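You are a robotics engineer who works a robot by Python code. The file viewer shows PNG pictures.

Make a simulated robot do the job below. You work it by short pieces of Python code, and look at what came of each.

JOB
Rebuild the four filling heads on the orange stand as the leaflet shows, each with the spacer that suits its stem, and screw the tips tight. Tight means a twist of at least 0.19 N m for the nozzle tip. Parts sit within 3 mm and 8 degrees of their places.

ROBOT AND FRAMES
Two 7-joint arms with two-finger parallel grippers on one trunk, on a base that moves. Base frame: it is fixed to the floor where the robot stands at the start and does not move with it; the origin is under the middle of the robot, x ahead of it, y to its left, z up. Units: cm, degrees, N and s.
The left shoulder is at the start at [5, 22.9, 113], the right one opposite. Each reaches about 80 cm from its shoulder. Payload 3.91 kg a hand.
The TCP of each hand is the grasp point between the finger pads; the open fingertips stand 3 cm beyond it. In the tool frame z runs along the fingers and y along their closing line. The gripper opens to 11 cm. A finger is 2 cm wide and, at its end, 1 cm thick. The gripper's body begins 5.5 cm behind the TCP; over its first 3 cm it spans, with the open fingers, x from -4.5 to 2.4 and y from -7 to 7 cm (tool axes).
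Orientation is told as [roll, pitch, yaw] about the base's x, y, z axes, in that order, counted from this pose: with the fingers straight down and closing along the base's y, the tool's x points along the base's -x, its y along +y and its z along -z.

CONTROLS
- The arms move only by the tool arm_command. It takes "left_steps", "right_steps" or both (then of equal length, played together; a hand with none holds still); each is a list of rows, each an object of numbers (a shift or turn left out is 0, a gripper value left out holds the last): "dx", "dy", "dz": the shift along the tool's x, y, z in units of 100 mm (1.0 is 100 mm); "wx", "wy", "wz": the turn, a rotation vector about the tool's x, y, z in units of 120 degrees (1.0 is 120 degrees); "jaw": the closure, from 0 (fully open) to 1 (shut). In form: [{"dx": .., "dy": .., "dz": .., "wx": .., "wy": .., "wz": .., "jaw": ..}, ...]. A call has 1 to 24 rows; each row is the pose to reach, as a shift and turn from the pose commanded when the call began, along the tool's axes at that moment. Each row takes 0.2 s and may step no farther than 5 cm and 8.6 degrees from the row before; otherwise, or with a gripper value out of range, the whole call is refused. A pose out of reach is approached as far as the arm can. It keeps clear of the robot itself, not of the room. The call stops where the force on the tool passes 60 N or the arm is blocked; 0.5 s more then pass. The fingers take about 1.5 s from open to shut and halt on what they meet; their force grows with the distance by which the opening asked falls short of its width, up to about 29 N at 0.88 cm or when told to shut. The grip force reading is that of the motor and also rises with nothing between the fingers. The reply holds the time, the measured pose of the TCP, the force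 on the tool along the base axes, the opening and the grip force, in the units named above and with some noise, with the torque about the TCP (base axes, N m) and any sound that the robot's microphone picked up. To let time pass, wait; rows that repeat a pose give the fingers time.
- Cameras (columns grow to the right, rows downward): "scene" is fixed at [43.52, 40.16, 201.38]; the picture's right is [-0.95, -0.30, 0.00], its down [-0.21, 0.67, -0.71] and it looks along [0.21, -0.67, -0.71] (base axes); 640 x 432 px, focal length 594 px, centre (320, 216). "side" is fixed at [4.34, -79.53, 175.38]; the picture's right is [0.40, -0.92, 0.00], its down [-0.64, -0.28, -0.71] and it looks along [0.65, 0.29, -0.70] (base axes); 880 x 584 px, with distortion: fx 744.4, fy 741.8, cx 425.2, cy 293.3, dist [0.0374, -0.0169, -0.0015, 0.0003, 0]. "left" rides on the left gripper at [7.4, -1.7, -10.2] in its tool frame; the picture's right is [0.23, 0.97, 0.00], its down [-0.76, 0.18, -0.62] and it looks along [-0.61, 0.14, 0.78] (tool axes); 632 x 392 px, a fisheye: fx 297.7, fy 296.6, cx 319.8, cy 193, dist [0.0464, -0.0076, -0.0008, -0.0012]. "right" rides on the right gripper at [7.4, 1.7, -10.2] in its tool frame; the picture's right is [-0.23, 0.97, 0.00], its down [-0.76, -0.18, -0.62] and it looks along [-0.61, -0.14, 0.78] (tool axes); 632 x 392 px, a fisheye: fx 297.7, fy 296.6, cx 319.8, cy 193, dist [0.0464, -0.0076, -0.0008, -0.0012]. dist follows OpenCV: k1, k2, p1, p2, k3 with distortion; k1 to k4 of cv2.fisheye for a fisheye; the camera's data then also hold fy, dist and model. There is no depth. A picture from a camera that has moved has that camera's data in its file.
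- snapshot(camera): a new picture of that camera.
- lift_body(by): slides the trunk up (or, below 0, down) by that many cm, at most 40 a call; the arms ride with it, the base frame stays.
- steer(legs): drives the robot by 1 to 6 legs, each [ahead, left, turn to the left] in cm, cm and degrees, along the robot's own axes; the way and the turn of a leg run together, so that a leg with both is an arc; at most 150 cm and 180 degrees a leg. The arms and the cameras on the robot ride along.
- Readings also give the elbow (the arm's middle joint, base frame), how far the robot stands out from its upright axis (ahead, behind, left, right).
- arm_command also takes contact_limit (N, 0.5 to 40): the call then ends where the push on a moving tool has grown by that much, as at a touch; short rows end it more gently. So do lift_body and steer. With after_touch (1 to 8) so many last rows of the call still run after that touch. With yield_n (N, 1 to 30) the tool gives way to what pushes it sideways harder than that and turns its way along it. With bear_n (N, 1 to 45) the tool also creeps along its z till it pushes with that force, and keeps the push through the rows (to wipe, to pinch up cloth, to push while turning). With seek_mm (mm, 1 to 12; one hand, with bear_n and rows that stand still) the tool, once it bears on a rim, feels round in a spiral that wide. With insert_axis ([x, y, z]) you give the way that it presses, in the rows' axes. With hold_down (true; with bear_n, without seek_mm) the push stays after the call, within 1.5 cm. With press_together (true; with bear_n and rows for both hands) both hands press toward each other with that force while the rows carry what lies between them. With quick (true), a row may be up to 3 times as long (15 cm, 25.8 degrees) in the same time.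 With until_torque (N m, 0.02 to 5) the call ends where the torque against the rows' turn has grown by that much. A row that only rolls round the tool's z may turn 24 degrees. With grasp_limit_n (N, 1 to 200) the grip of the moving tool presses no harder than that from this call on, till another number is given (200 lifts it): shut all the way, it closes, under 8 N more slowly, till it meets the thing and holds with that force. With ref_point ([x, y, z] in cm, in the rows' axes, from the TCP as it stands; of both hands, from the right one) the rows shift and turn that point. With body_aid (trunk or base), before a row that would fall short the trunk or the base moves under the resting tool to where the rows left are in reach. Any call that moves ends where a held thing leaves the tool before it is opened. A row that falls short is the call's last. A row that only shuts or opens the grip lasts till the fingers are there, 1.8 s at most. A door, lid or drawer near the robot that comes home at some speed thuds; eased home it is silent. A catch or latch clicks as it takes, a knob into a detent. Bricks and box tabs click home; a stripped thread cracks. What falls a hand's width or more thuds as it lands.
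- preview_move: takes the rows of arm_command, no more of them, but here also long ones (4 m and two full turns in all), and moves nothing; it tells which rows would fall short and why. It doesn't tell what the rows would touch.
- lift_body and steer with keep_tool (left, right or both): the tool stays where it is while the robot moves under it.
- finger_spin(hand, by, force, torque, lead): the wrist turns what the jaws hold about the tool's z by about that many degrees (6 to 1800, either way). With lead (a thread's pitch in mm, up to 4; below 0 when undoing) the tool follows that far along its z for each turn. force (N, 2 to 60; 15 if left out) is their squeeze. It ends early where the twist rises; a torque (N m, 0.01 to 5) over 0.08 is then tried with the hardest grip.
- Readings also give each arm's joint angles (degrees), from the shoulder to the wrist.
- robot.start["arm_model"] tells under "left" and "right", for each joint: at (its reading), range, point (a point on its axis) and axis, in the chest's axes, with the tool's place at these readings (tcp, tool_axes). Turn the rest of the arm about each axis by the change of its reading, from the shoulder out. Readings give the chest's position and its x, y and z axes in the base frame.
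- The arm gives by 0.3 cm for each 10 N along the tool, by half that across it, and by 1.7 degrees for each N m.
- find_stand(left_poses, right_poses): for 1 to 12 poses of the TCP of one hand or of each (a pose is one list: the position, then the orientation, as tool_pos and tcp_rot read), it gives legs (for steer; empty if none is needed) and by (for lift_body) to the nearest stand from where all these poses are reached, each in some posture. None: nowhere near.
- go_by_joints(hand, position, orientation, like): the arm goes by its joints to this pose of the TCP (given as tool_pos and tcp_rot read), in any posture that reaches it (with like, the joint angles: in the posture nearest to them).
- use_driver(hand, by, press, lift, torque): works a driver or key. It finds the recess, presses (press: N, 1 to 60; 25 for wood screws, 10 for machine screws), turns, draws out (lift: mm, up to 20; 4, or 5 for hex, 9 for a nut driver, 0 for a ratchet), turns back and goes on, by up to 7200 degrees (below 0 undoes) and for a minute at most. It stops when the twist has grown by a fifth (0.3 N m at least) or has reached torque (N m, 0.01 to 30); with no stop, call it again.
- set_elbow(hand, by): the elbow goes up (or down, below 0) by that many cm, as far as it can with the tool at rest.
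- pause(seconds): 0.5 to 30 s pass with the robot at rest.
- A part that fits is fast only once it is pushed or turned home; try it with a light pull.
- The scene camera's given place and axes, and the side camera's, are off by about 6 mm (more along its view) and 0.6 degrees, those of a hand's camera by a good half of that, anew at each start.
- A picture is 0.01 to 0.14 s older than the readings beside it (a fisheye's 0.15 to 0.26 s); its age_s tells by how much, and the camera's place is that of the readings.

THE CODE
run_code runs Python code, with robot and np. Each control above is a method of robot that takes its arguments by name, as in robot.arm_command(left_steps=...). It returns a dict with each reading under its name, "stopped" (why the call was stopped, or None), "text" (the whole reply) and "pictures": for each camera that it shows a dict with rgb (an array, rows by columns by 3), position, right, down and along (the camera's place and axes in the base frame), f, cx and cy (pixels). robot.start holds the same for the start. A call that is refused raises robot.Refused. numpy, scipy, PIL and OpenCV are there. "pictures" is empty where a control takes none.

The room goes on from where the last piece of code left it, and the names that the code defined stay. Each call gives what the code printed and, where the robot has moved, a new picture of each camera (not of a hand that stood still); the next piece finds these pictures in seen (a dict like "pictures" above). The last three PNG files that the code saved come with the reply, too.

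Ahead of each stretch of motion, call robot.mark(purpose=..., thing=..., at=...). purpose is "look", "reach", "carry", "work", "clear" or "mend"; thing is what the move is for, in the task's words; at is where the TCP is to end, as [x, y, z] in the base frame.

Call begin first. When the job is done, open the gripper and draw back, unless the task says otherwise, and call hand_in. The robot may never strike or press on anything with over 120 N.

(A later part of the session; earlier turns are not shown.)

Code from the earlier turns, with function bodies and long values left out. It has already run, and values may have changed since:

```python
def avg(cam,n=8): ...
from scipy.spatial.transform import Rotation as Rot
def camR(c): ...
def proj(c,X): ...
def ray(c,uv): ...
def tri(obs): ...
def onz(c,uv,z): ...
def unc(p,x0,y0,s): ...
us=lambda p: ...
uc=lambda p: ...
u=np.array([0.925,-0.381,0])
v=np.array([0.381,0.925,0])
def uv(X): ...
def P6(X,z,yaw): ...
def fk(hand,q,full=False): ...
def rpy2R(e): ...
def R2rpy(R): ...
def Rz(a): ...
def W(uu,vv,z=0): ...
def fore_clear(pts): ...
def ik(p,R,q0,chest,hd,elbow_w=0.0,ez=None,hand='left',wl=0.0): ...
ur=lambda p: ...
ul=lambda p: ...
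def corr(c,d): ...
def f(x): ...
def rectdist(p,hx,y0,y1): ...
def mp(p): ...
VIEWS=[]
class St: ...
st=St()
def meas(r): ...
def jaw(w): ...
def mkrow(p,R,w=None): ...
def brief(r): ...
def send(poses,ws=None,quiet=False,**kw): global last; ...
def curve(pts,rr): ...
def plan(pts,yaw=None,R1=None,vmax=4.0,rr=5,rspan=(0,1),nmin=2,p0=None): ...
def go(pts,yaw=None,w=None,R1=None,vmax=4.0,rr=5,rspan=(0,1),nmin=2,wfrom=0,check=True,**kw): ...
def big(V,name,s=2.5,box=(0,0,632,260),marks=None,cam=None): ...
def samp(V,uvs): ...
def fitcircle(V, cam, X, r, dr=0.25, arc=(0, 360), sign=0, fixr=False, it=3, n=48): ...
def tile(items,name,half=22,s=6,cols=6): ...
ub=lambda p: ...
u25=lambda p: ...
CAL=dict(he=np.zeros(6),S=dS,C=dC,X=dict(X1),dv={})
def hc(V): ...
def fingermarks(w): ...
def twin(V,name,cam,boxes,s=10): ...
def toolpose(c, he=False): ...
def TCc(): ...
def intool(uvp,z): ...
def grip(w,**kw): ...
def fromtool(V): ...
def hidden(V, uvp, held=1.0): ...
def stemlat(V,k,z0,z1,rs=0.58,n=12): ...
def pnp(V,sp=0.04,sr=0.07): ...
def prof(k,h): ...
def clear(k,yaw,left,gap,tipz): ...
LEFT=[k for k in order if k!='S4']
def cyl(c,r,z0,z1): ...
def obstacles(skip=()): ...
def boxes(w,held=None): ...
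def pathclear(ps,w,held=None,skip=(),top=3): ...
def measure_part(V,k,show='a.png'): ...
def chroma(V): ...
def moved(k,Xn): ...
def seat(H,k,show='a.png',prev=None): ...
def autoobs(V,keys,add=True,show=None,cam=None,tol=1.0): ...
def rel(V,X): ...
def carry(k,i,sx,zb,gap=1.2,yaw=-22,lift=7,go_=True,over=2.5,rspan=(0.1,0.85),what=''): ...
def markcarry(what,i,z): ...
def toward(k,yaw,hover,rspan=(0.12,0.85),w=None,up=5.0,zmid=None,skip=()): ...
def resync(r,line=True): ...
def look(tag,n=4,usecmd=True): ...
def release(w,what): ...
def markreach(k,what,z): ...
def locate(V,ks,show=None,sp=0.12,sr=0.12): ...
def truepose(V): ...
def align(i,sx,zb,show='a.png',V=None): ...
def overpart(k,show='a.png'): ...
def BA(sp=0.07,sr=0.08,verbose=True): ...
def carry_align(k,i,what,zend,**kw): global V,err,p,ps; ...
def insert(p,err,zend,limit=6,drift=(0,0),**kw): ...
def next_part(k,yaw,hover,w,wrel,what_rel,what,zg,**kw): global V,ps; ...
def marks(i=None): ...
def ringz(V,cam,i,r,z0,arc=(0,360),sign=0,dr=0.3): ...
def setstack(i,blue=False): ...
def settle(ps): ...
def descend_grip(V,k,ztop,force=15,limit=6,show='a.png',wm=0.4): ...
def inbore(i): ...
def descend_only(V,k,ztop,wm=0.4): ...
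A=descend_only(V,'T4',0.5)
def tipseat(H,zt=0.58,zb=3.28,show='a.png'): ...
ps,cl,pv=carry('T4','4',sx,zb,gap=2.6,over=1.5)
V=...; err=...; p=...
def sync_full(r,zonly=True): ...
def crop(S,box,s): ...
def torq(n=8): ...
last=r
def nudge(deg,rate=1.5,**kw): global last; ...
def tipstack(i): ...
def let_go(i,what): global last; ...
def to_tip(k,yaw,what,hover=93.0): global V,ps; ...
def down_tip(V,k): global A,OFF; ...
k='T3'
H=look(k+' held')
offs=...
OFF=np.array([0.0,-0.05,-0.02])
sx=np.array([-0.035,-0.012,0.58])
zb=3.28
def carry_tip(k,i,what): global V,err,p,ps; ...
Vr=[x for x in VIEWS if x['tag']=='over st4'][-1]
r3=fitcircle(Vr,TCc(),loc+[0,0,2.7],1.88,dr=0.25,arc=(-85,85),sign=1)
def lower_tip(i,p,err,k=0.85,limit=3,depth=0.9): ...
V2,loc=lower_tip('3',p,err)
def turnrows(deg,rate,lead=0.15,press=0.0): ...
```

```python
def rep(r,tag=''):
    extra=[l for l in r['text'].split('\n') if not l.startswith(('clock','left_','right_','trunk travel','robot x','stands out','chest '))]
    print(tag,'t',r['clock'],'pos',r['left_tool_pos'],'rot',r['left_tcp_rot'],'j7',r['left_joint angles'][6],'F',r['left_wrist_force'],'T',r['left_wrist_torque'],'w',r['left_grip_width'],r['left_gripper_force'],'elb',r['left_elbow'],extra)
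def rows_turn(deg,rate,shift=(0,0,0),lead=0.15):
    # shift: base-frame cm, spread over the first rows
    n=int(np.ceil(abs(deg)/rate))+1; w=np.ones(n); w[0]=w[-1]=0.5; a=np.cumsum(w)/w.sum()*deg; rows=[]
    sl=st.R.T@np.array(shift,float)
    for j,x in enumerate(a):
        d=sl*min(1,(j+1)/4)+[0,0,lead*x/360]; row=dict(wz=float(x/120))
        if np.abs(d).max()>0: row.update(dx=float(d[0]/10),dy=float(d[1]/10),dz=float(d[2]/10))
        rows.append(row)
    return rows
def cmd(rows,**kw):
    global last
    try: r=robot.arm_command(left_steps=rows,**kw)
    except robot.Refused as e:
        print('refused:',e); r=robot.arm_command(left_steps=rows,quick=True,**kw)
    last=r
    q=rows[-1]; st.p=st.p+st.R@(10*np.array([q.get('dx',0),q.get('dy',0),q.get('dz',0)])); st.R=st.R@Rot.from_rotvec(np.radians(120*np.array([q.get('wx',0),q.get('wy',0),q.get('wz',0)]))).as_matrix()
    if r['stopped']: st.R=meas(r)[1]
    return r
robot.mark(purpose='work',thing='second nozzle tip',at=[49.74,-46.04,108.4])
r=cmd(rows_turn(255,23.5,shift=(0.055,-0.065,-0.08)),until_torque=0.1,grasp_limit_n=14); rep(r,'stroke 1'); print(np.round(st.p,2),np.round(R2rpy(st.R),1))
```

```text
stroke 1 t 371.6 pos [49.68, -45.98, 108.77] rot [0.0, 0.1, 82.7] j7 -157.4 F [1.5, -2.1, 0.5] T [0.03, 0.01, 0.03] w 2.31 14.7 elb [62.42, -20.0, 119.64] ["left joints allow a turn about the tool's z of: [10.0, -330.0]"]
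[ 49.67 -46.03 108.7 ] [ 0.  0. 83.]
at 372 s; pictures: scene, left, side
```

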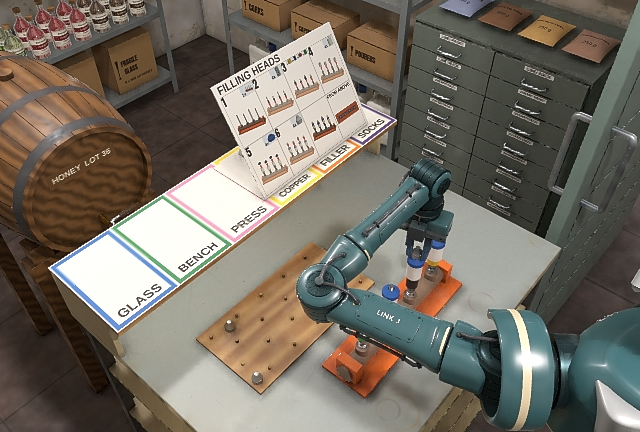

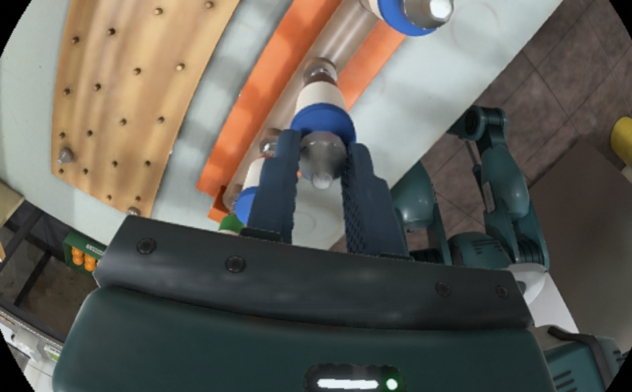

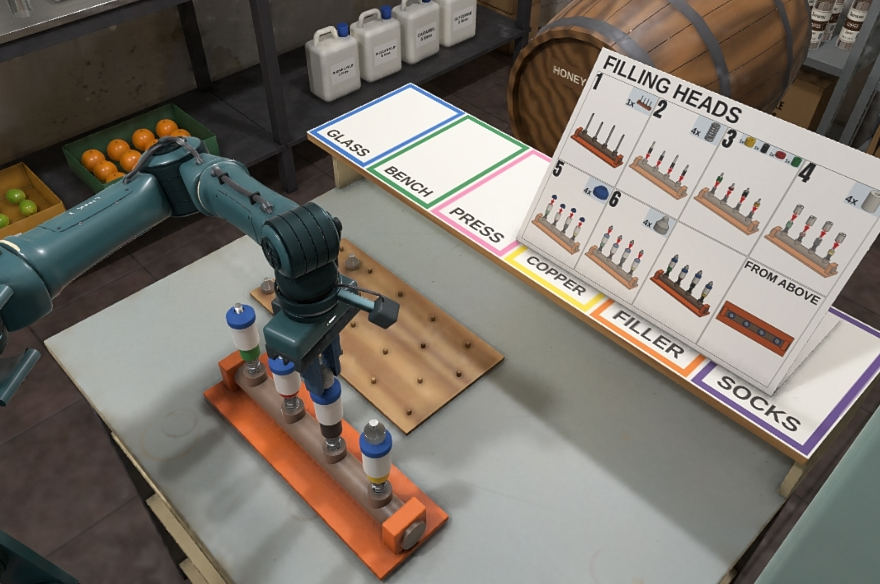

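```python
def wind_back(deg,shift=(0,0,0)):
    rows=[dict(jaw=jaw(3.1))]+rows_turn(-deg,23.5,shift=shift,lead=0); return cmd(rows)
def stroke(deg,rate=23.5,force=14,until=0.1):
    rows=[dict(jaw=1.0)]+rows_turn(deg,rate); return cmd(rows,until_torque=until,grasp_limit_n=force)
for j in (2,3):
    r=wind_back(315,shift=(0.02,0.01,0) if j==2 else (0,0,0)); rep(r,'back')
    if r['stopped']: break
    r=stroke(315); rep(r,'stroke %d'%j)
    if r['stopped']: break
print(np.round(st.p,2),np.round(R2rpy(st.R),1))
```

```text
back t 375.4 pos [49.63, -46.07, 108.76] rot [0.3, 0.1, 38.1] j7 157.5 F [0.5, 0.1, -0.1] T [-0.01, 0.01, 0.0] w 3.09 0.1 elb [62.54, -19.89, 120.77] ["left joints allow a turn about the tool's z of: [330.0, -10.0]"]
stroke 2 t 379.7 pos [49.66, -46.06, 108.58] rot [0.0, -0.2, 82.6] j7 -157.5 F [-0.8, -0.3, 0.0] T [0.0, -0.04, 0.04] w 2.34 13.4 elb [62.19, -20.07, 120.27] ["left joints allow a turn about the tool's z of: [10.0, -330.0]"]
back t 383.5 pos [49.76, -45.98, 108.55] rot [0.1, 0.0, 38.0] j7 157.7 F [0.6, 0.0, 0.4] T [-0.02, -0.01, -0.01] w 3.13 0.1 elb [62.79, -19.69, 120.32] ["left joints allow a turn about the tool's z of: [330.0, -10.0]"]
stroke 3 t 387.8 pos [49.82, -46.07, 108.62] rot [0.1, 0.1, 82.5] j7 -157.8 F [-1.0, -3.1, -0.1] T [-0.02, 0.0, 0.02] w 2.31 13.6 elb [62.53, -19.33, 119.6] ["left joints allow a turn about the tool's z of: [10.0, -330.0]"]
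[ 49.69 -46.02 108.44] [ 0.  0. 83.]
at 388 s; pictures: scene, left, side
```

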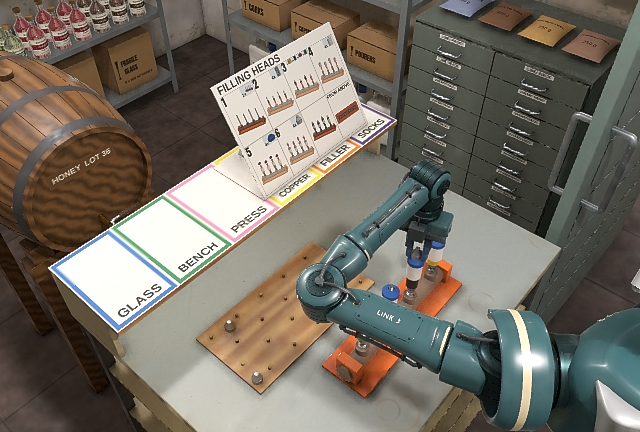

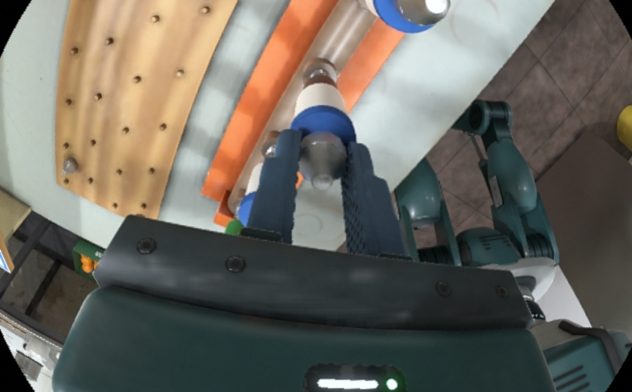

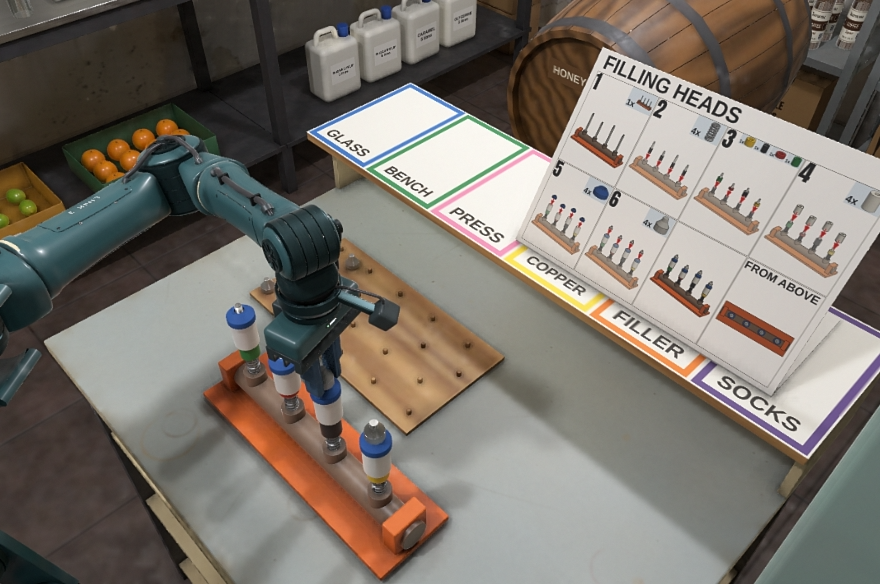

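```python
r=wind_back(315); rep(r,'back')
r=stroke(300,rate=13.7,until=0.1); rep(r,'stroke 4')
```

```text
back t 391.6 pos [49.77, -46.07, 108.49] rot [-0.1, -0.1, 37.9] j7 157.6 F [-0.8, -0.5, -0.3] T [-0.02, 0.03, 0.01] w 3.14 0.1 elb [62.35, -19.63, 120.7] ["left joints allow a turn about the tool's z of: [330.0, -10.0]"]
stroke 4 t 395.8 pos [49.78, -45.93, 108.43] rot [0.1, -0.4, -152.5] j7 -32.8 F [0.2, -0.7, 0.2] T [-0.04, 0.04, -0.14] w 2.34 12.3 elb [62.36, -19.69, 119.82] ["left joints allow a turn about the tool's z of: [140.0, -200.0]", 'stopped in row 17 (left hand): the torque grew by the amount asked; the commanded pose is now the measured one']
at 396 s; pictures: scene, left, side
```

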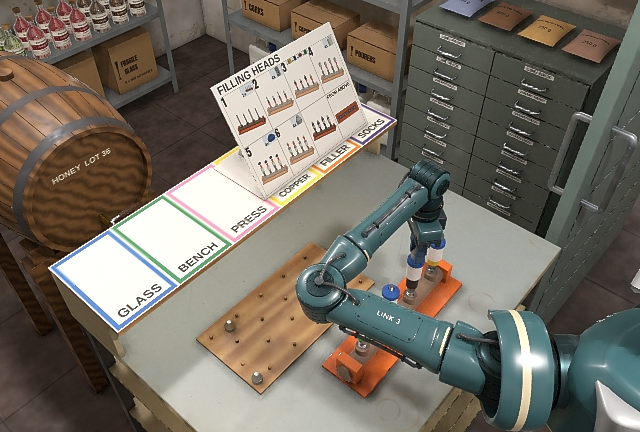

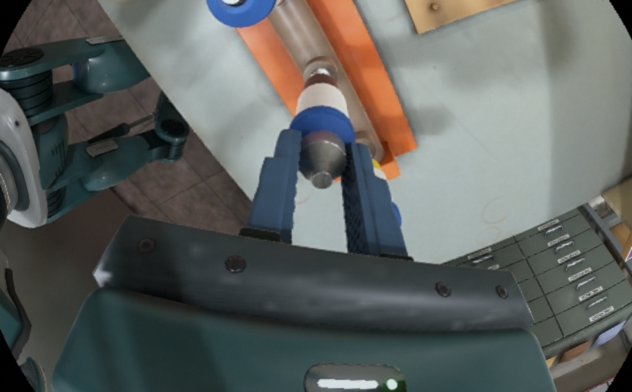

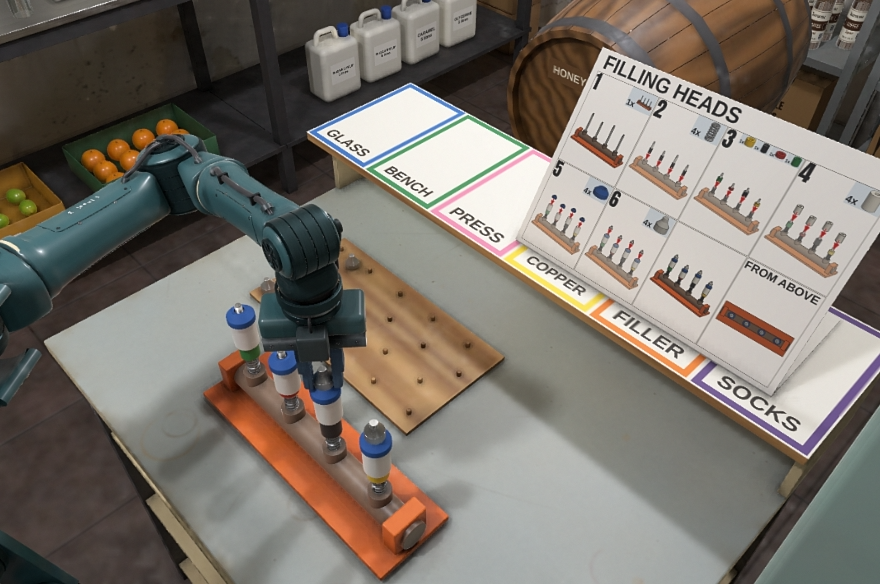

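```python
def tighten(first=12,goal=0.245,force=26):
    r=cmd([dict(jaw=1.0)]+[dict(wz=first*(j+1)/4/120) for j in range(4)],grasp_limit_n=force); rep(r,'tighten')
    for j in range(6):
        if r['left_wrist_torque'][2]>=goal or r['stopped']: break
        r=cmd([dict(wz=5*(j+1)/2/120) for j in range(2)]); rep(r,'more')
    return r
r=tighten()
```

```text
tighten t 397.7 pos [49.79, -45.98, 108.41] rot [0.0, -0.4, -163.9] j7 -44.4 F [2.0, 0.5, 0.8] T [-0.19, 0.0, 0.13] w 2.3 21.3 elb [62.34, -19.61, 119.95] ["left joints allow a turn about the tool's z of: [120.0, -210.0]"]
more t 398.4 pos [49.77, -46.03, 108.51] rot [-0.1, -0.3, -168.5] j7 -48.7 F [2.0, 1.0, 0.2] T [0.01, -0.01, 0.26] w 2.31 22.9 elb [62.3, -19.82, 119.74] ["left joints allow a turn about the tool's z of: [120.0, -220.0]"]
at 398 s; pictures: scene, left, side
```

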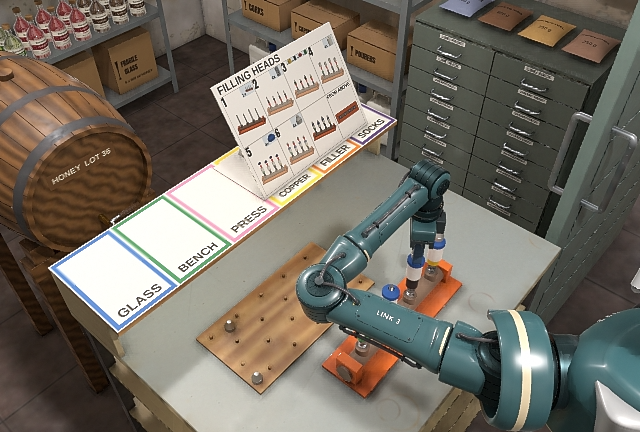

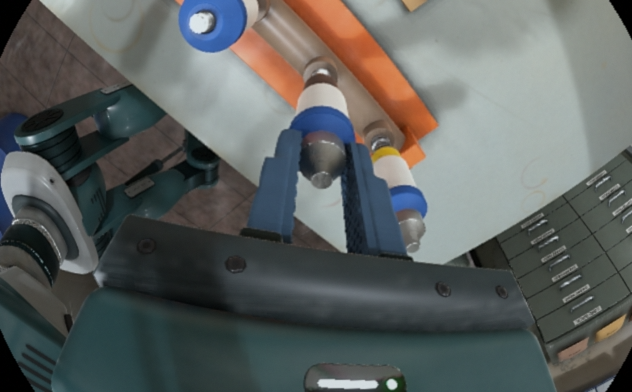

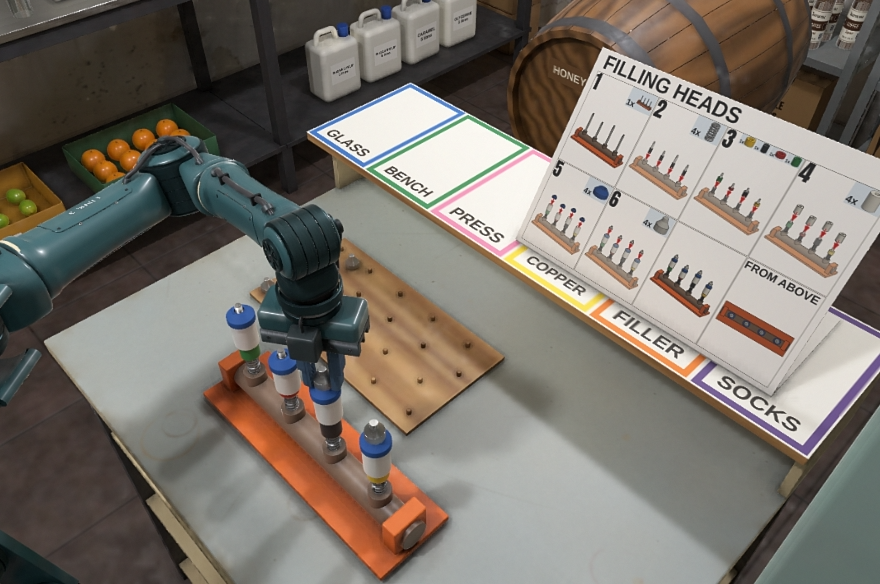

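```python
r=cmd([dict(wz=4*(j+1)/2/120,jaw=1.0) for j in range(2)],grasp_limit_n=200); rep(r,'last')
def let_go(i,what):
    global last,OFF
    s=CAL['X']['st'+i]; robot.mark(purpose='clear',thing=what,at=[float(s[0]),float(s[1]),float(s[2]+6.5)])
    r=robot.arm_command(left_steps=[dict(jaw=jaw(3.4))]); last=r
    V=avg('left',4); p1,R1=meas(r); p2,R2=toolpose(V)
    OFF=np.zeros(3); st.p=(p1+p2+np.array([s[0],s[1],(p1[2]+p2[2])/2]))/3-[0,0,0.03]; st.R=Rot.from_matrix([R1,R2]).mean().as_matrix(); st.w=3.4
    brief(r); tipstack(i); return V
if r['left_wrist_torque'][2]>=0.23 and not r['stopped']:
    G3=let_go('3','second nozzle tip'); tipseat(G3,show='c.png')
    to_tip('T2',-80,'third nozzle tip')
```

```text
last t 399.3 pos [49.75, -46.03, 108.52] rot [-0.1, -0.4, -172.4] j7 -52.8 F [-0.3, -0.1, 0.0] T [0.03, 0.01, 0.23] w 2.36 28.4 elb [62.3, -19.82, 119.74] ["left joints allow a turn about the tool's z of: [120.0, -220.0]"]
t 400.7 pos [49.74, -46.02, 108.49] rot [0.4, -0.2, -173.1] F [-0.4, -0.1, 0.0] T [-0.03, -0.02, 0.0] w 3.43 0.0 stop None
   cmd [ 49.75 -46.   108.43] [   0.4   -0.2 -173.1] q [85.3, 68.7, -70.0, 112.9, 94.6, -104.5, -53.3] elb [ 65.5   5.7 119.5] chest [8.43, -15.37, 119.84]
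   >> left joints allow a turn about the tool's z of: [110.0, -220.0]
top [ 0.115 -0.069  0.58 ] 0.436 0.023
shoulder [ 0.066 -0.023  2.13 ] 1.19 0.011
bottom [ 2.00e-03 -2.70e-02  3.28e+00] 1.19 0.01
17 [(('ledge', 'palm'), (0.0, 15)), (('st3', 'tipR'), (0.49, 0)), (('st3', 'tipL'), (0.52, 0)), (('st3', 'fR'), (1.27, 0)), (('st3', 'fL'), (1.32, 0)), (('ledge', 'up'), (1.33, 16))] every row is in reach
NOT SENT
at 401 s; pictures: scene, left, side, c.png
```

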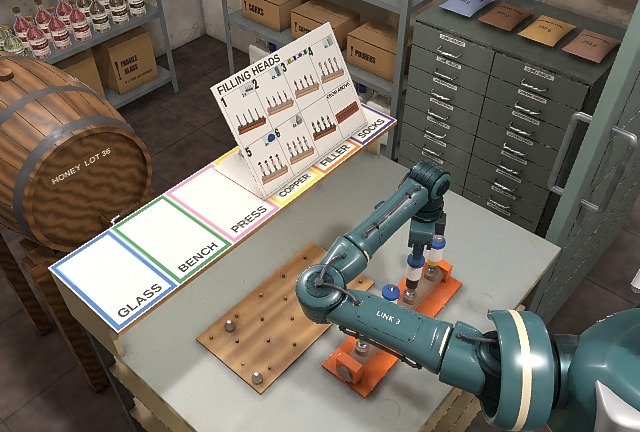

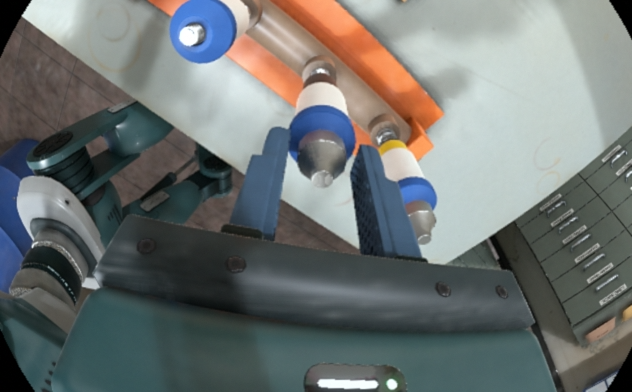

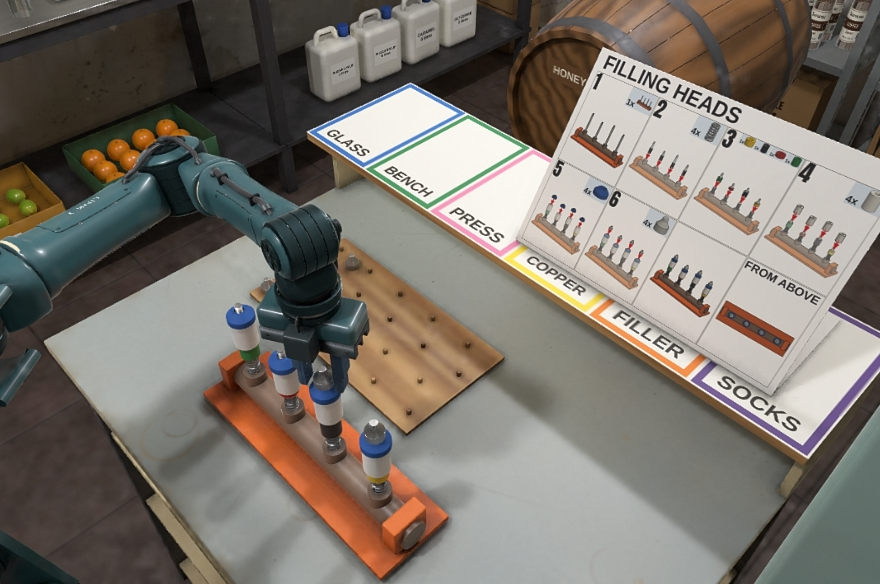

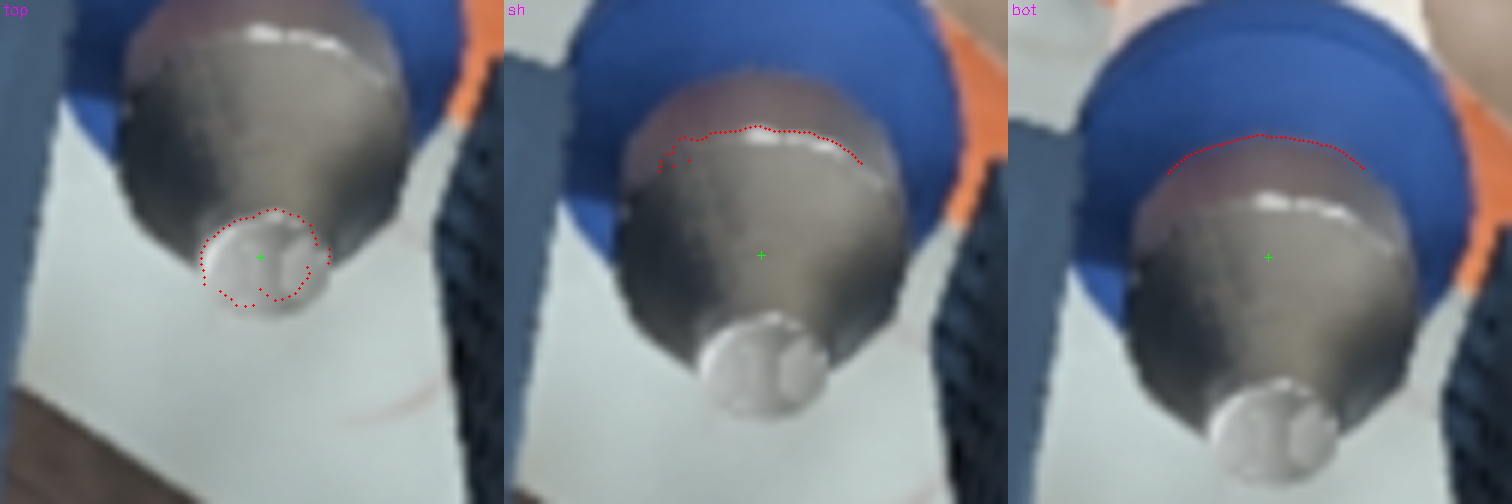

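```python
X=CAL['X']['T2']; p0,R0s=st.p.copy(),st.R.copy()
for y in(-115,-112,-108,-48,-44,-40,-36,-32,-22):
    st.p=np.array([X[0],X[1],100.]); st.R=rpy2R([0,0,y])
    ps=[(np.array([X[0],X[1],z]),st.R) for z in np.linspace(99,88.75,12)]
    print(y,[(a,b[0]) for a,b in pathclear(ps,3.4,top=5,skip=('T2',))])
st.p,st.R=p0,R0s
```

```text
-115 [(('pegs', 'tipL'), 0.91), (('ledge', 'palm'), 1.05), (('ledge', 'up'), 2.0), (('pegs', 'fL'), 2.13), (('pegs', 'tipR'), 2.14)]
-112 [(('pegs', 'tipL'), 0.9), (('ledge', 'palm'), 1.07), (('ledge', 'up'), 2.05), (('pegs', 'fL'), 2.13), (('pegs', 'tipR'), 2.24)]
-108 [(('ledge', 'palm'), 0.78), (('pegs', 'tipL'), 0.94), (('ledge', 'up'), 1.74), (('pegs', 'fL'), 2.14), (('pegs', 'tipR'), 2.37)]
-48 [(('ledge', 'up'), 0.9), (('pegs', 'tipL'), 1.15), (('ledge', 'palm'), 1.16), (('pegs', 'tipR'), 1.46), (('pegs', 'fR'), 2.23)]
-44 [(('pegs', 'tipL'), 0.96), (('ledge', 'up'), 1.15), (('ledge', 'palm'), 1.41), (('pegs', 'tipR'), 1.52), (('pegs', 'fR'), 2.25)]
-40 [(('pegs', 'tipL'), 0.78), (('ledge', 'up'), 1.4), (('pegs', 'tipR'), 1.55), (('ledge', 'palm'), 1.8), (('pegs', 'fL'), 2.2)]
-36 [(('pegs', 'tipL'), 0.62), (('pegs', 'tipR'), 1.56), (('ledge', 'up'), 1.73), (('ledge', 'palm'), 2.16), (('pegs', 'fL'), 2.16)]
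-32 [(('pegs', 'tipL'), 0.47), (('pegs', 'tipR'), 1.54), (('ledge', 'up'), 2.04), (('pegs', 'fL'), 2.13), (('pegs', 'fR'), 2.26)]
-22 [(('pegs', 'tipL'), 0.38), (('pegs', 'tipR'), 1.41), (('pegs', 'fL'), 2.13), (('pegs', 'fR'), 2.21), (('ledge', 'up'), 2.84)]
at 401 s; pictures: none, as the robot has not moved
```

```python
def to_tip(k,yaw,what,hover=93.0,rspan=(0.08,0.9)):
    global ps,V
    X=CAL['X'][k]-OFF; p0=st.p.copy(); U=np.r_[u[:2],0]; Vv=np.r_[v[:2],0]; dv=(X-p0)@Vv
    pts=[p0+[0,0,5.0],np.r_[(p0+U*9+Vv*np.clip(dv*0.25,-5,5))[:2],p0[2]+5.5],[X[0],X[1],hover+8],[X[0],X[1],hover]]
    ps=plan(pts,yaw=yaw,rr=[2.5,8,4],rspan=rspan)
    cl=pathclear(ps,3.4,top=8); pv=robot.preview_move(left_steps=[mkrow(p,R) for p,R in ps])['text']
    print(len(ps),cl,pv)
    if 'every row' in pv and cl[0][1][0]>0.3 and len(ps)<=22 and all(c[1][0]>1.2 for c in cl if c[0][0]=='ledge'):
        markreach(k,what,88.75); r=send(settle(ps)); V=overpart(k); print(V['raw']); return True
    print('NOT SENT')
to_tip('T2',-38,'third nozzle tip',rspan=(0.03,0.9))
```

```text
22 [(('st3', 'tipR'), (0.49, 0)), (('st3', 'tipL'), (0.52, 0)), (('st3', 'fR'), (1.26, 0)), (('st3', 'fL'), (1.31, 0)), (('ledge', 'palm'), (2.0, 20)), (('ledge', 'up'), (2.06, 21)), (('T2', 'tipR'), (2.19, 21)), (('T2', 'tipL'), (2.19, 21))] every row is in reach
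t 405.5 pos [87.49, -28.22, 93.0] rot [0.2, 0.4, -37.7] F [-0.4, 1.0, -0.3] T [-0.01, 0.0, 0.01] w 3.43 0.2 stop None
   cmd [ 87.66 -28.46  93.  ] [  0.   0. -38.] q [69.0, 81.5, -82.9, 43.5, 97.8, -78.8, -1.5] elb [ 62.9  12.3 117.9] chest [8.43, -15.37, 119.88]
   >> left joints allow a turn about the tool's z of: [170.0, -170.0]
marks []
T2 seen-map [-0.01  0.04  0.  ] r 0.51 rms 0.011 true-cmd [-0.07  0.1   0.01] local [-0.11 -0.03  4.78]
(array([ 87.49, -28.22,  93.  ]), array([ 87.61753909, -28.40380478,  93.0273965 ]))
at 406 s; pictures: scene, left, side, a.png
```

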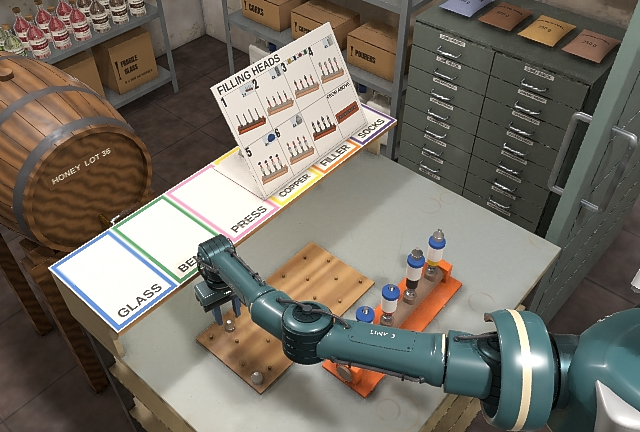

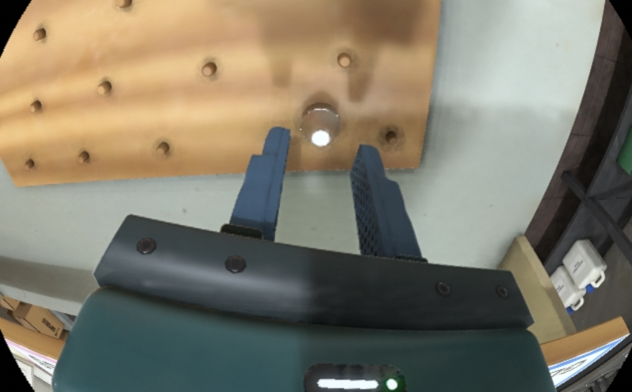

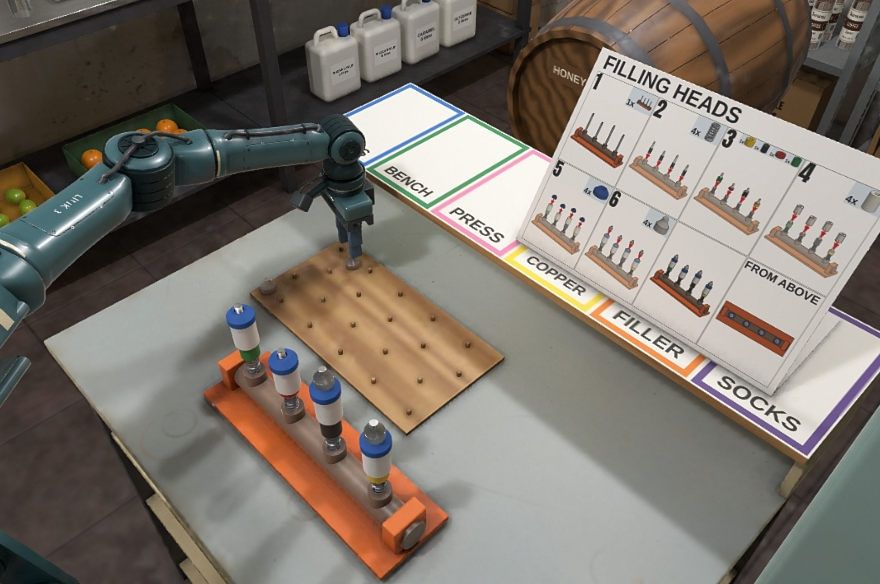

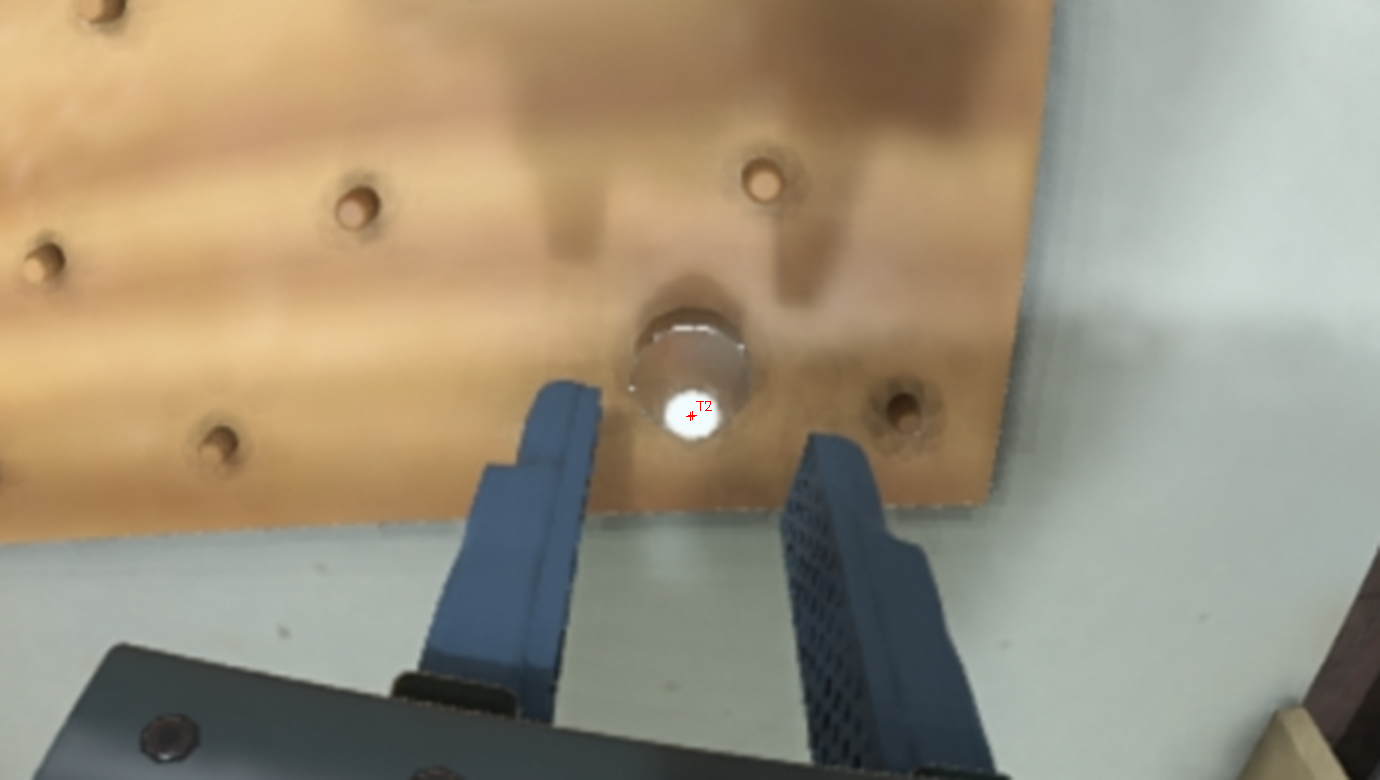

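```python
def down_tip(V,k,yaw):
    global A,OFF
    p1,p2=V['raw']; pt,Rt=truepose(V); zt=(p1[2]+p2[2]+pt[2]+st.p[2]+OFF[2])/4
    res=fitcircle(V,TCc(),Rt.T@(V['res']['X']-pt)*[1,1,0]+[0,0,zt-88.2],0.48,dr=0.2,sign=0,it=4)
    print('top local',np.round(res['X'],3),round(res['r'],3),'rot',np.round(R2rpy(V['tR']),2))
    st.R=V['tR']; d=st.R@(res['X']-[0.02,0,0]); c=st.p+[d[0],d[1],88.75-zt]
    ps=plan([[c[0],c[1],st.p[2]-1.0],c],yaw=yaw,vmax=1.5,rr=1,rspan=(0,0.5)); r=send(ps+[ps[-1]],contact_limit=6)
    if r['stopped']: resync(r); return None
    A=look('round '+k); print(A['raw'])
    return tipseat(A)
q=down_tip(V,'T2',-38)
```

```text
top local [-0.125 -0.027  4.809] 0.509 rot [  0.2    0.37 -37.74]
t 407.8 pos [87.65, -28.41, 88.85] rot [-0.1, -0.1, -38.3] F [-0.1, 0.5, 1.9] T [0.0, 0.0, -0.01] w 3.42 0.0 stop None
   cmd [ 87.74 -28.54  88.74] [  0.   0. -38.] q [62.2, 77.9, -83.4, 38.6, 103.0, -72.8, -4.7] elb [ 63.5  10.7 116.3] chest [8.4, -15.37, 119.89]
   >> left joints allow a turn about the tool's z of: [160.0, -170.0]
(array([ 87.65, -28.41,  88.85]), array([ 87.76088499, -28.43862534,  88.85839203]))
top [0.014 0.086 0.58 ] 0.462 0.011
shoulder [0.073 0.025 2.13 ] 1.19 0.016
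bottom [0.016 0.052 3.28 ] 1.19 0.01
at 408 s; pictures: scene, left, side, a.png
```

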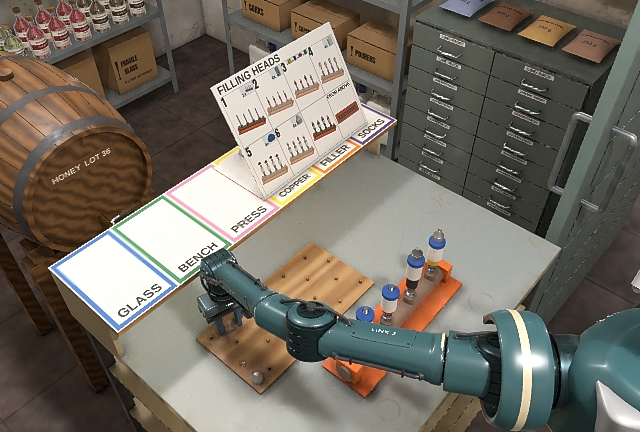

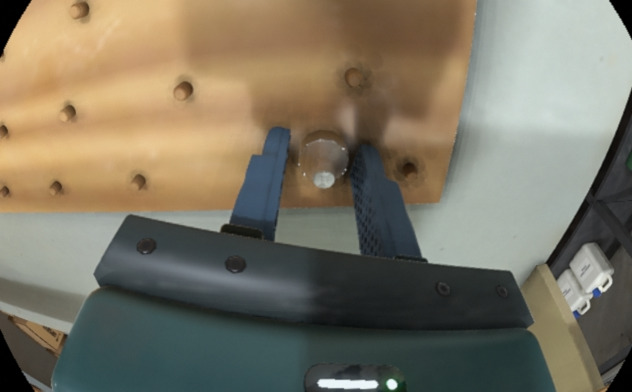

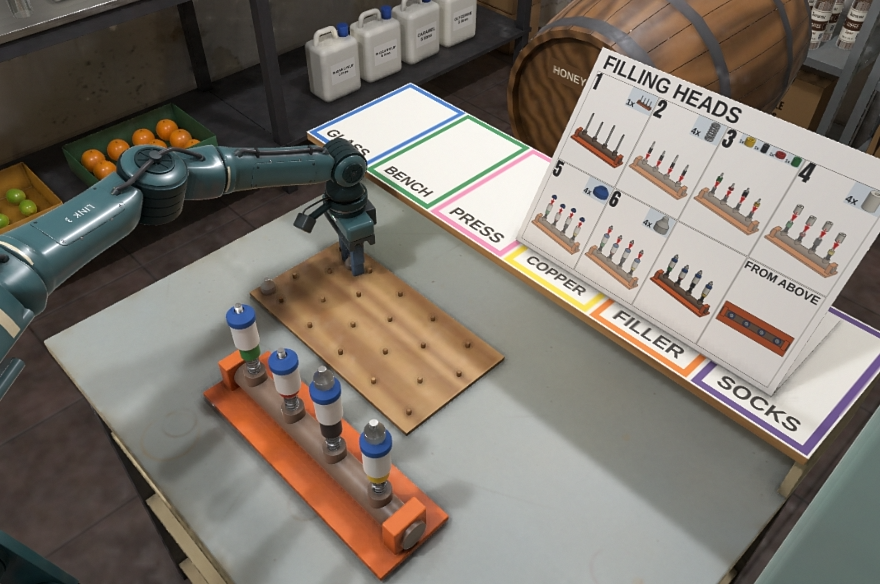

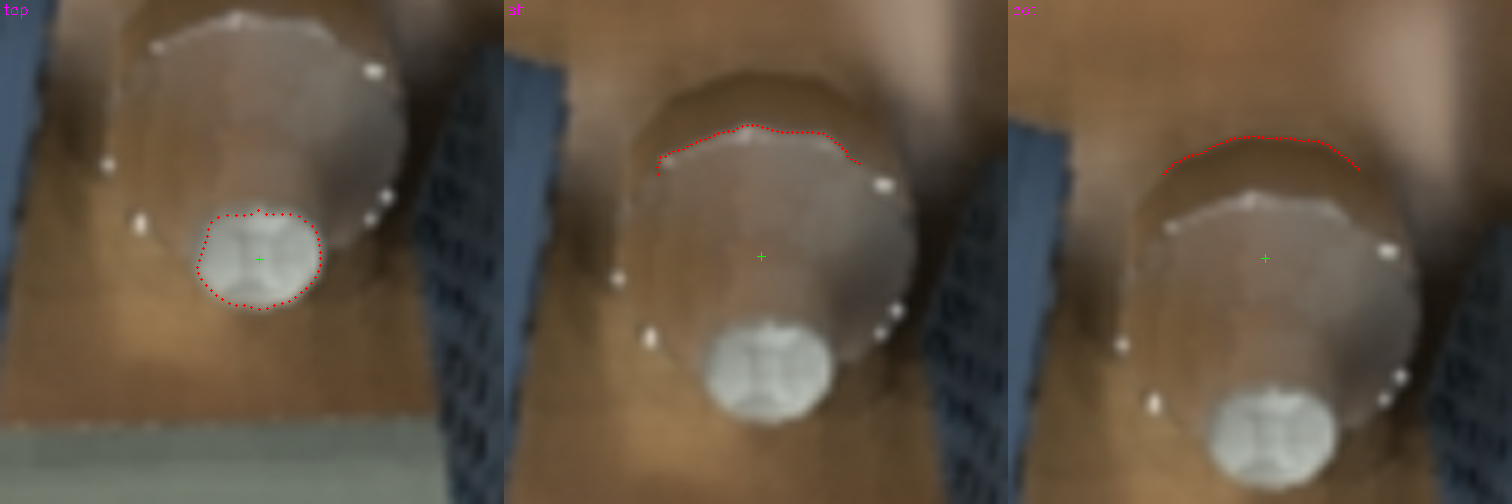

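```python
k='T2'; c=st.p+st.R@np.array([0.0,0.05,0.05])
r=send([(c,st.R)]*4,[0]*4,grasp_limit_n=16)
LEFT.remove(k); H=look(k+' held'); H['held']=3.28; print(H['raw'])
q=tipseat(H,show='c.png')
offs=[A['raw'][0]-A['cp'],A['raw'][1]-A['cp'],H['raw'][0]-H['cp'],H['raw'][1]-H['cp'],V['raw'][0]-V['cp'],V['raw'][1]-V['cp']]; print(np.round(offs,2),np.round(np.mean(offs,0),2))
OFF=np.mean(offs,0)*0.85
if 2.2<r['left_grip_width']<2.45:
    sx=np.array([q[2]['X'][0],-0.012,0.58]); zb=3.3
    carry_tip('T2','2','third nozzle tip')
```

```text
t 409.4 pos [87.63, -28.38, 88.85] rot [0.0, -0.2, -38.3] F [0.9, 0.7, 2.9] T [0.01, 0.02, 0.02] w 2.41 13.9 stop None
   cmd [ 87.77 -28.5   88.69] [  0.   0. -38.] q [62.2, 78.1, -83.4, 38.8, 102.9, -72.7, -4.5] elb [ 63.5  11.  115.9] chest [8.41, -15.36, 119.88]
   >> left joints allow a turn about the tool's z of: [160.0, -170.0]
(array([ 87.63, -28.38,  88.85]), array([ 87.75364175, -28.41435417,  88.8524075 ]))
top [-0.034  0.044  0.58 ] 0.461 0.016
shoulder [ 0.031 -0.056  2.13 ] 1.19 0.017
bottom [-0.011  0.004  3.28 ] 1.19 0.007
[[-0.09  0.13  0.11]
 [ 0.02  0.1   0.12]
 [-0.14  0.12  0.16]
 [-0.02  0.09  0.16]
 [-0.17  0.24  0.  ]
 [-0.04  0.06  0.03]] [-0.08  0.12  0.1 ]
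15 [(('pegs', 'tipL'), (0.87, 0)), (('ledge', 'up'), (1.49, 1)), (('pegs', 'held'), (1.83, 0)), (('ledge', 'palm'), (1.88, 1))] every row is in reach
t 412.9 pos [52.96, -37.67, 109.45] rot [0.1, -0.3, -22.2] F [-0.3, 0.4, 0.2] T [0.01, -0.03, 0.02] w 2.4 16.9 stop None
   cmd [ 53.18 -37.81 109.52] [  0.   0. -22.] q [79.1, 86.1, -61.3, 123.2, 99.1, -105.3, 91.2] elb [ 61.8  14.3 120.2] chest [8.34, -15.43, 119.93]
   >> left joints allow a turn about the tool's z of: [260.0, -80.0]
marks [('T1', [-0.6, 0.1]), ('st1', [0.2, -0.1])]
true-cmd [-0.18  0.16 -0.06] rot [  0.03  -0.29 -22.26] stem-part [ 0.1  -0.05 -2.46] edge check None
(array([ 52.96, -37.67, 109.45]), array([ 53.04943991, -37.64710613, 109.37675386]))
stem local by landmarks [-0.11  -0.026  5.762]
stud [-0.173  0.02   5.762] 0.45 0.028
cone foot [-0.119 -0.101  8.462] 1.896 0.008
top [-0.003 -0.001  0.58 ] 0.473 0.01
shoulder [-0.055  0.012  2.13 ] 1.19 0.021
bottom [-0.008 -0.014  3.28 ] 1.19 0.01
at 413 s; pictures: scene, left, side, c.png, b.png, a.png
```

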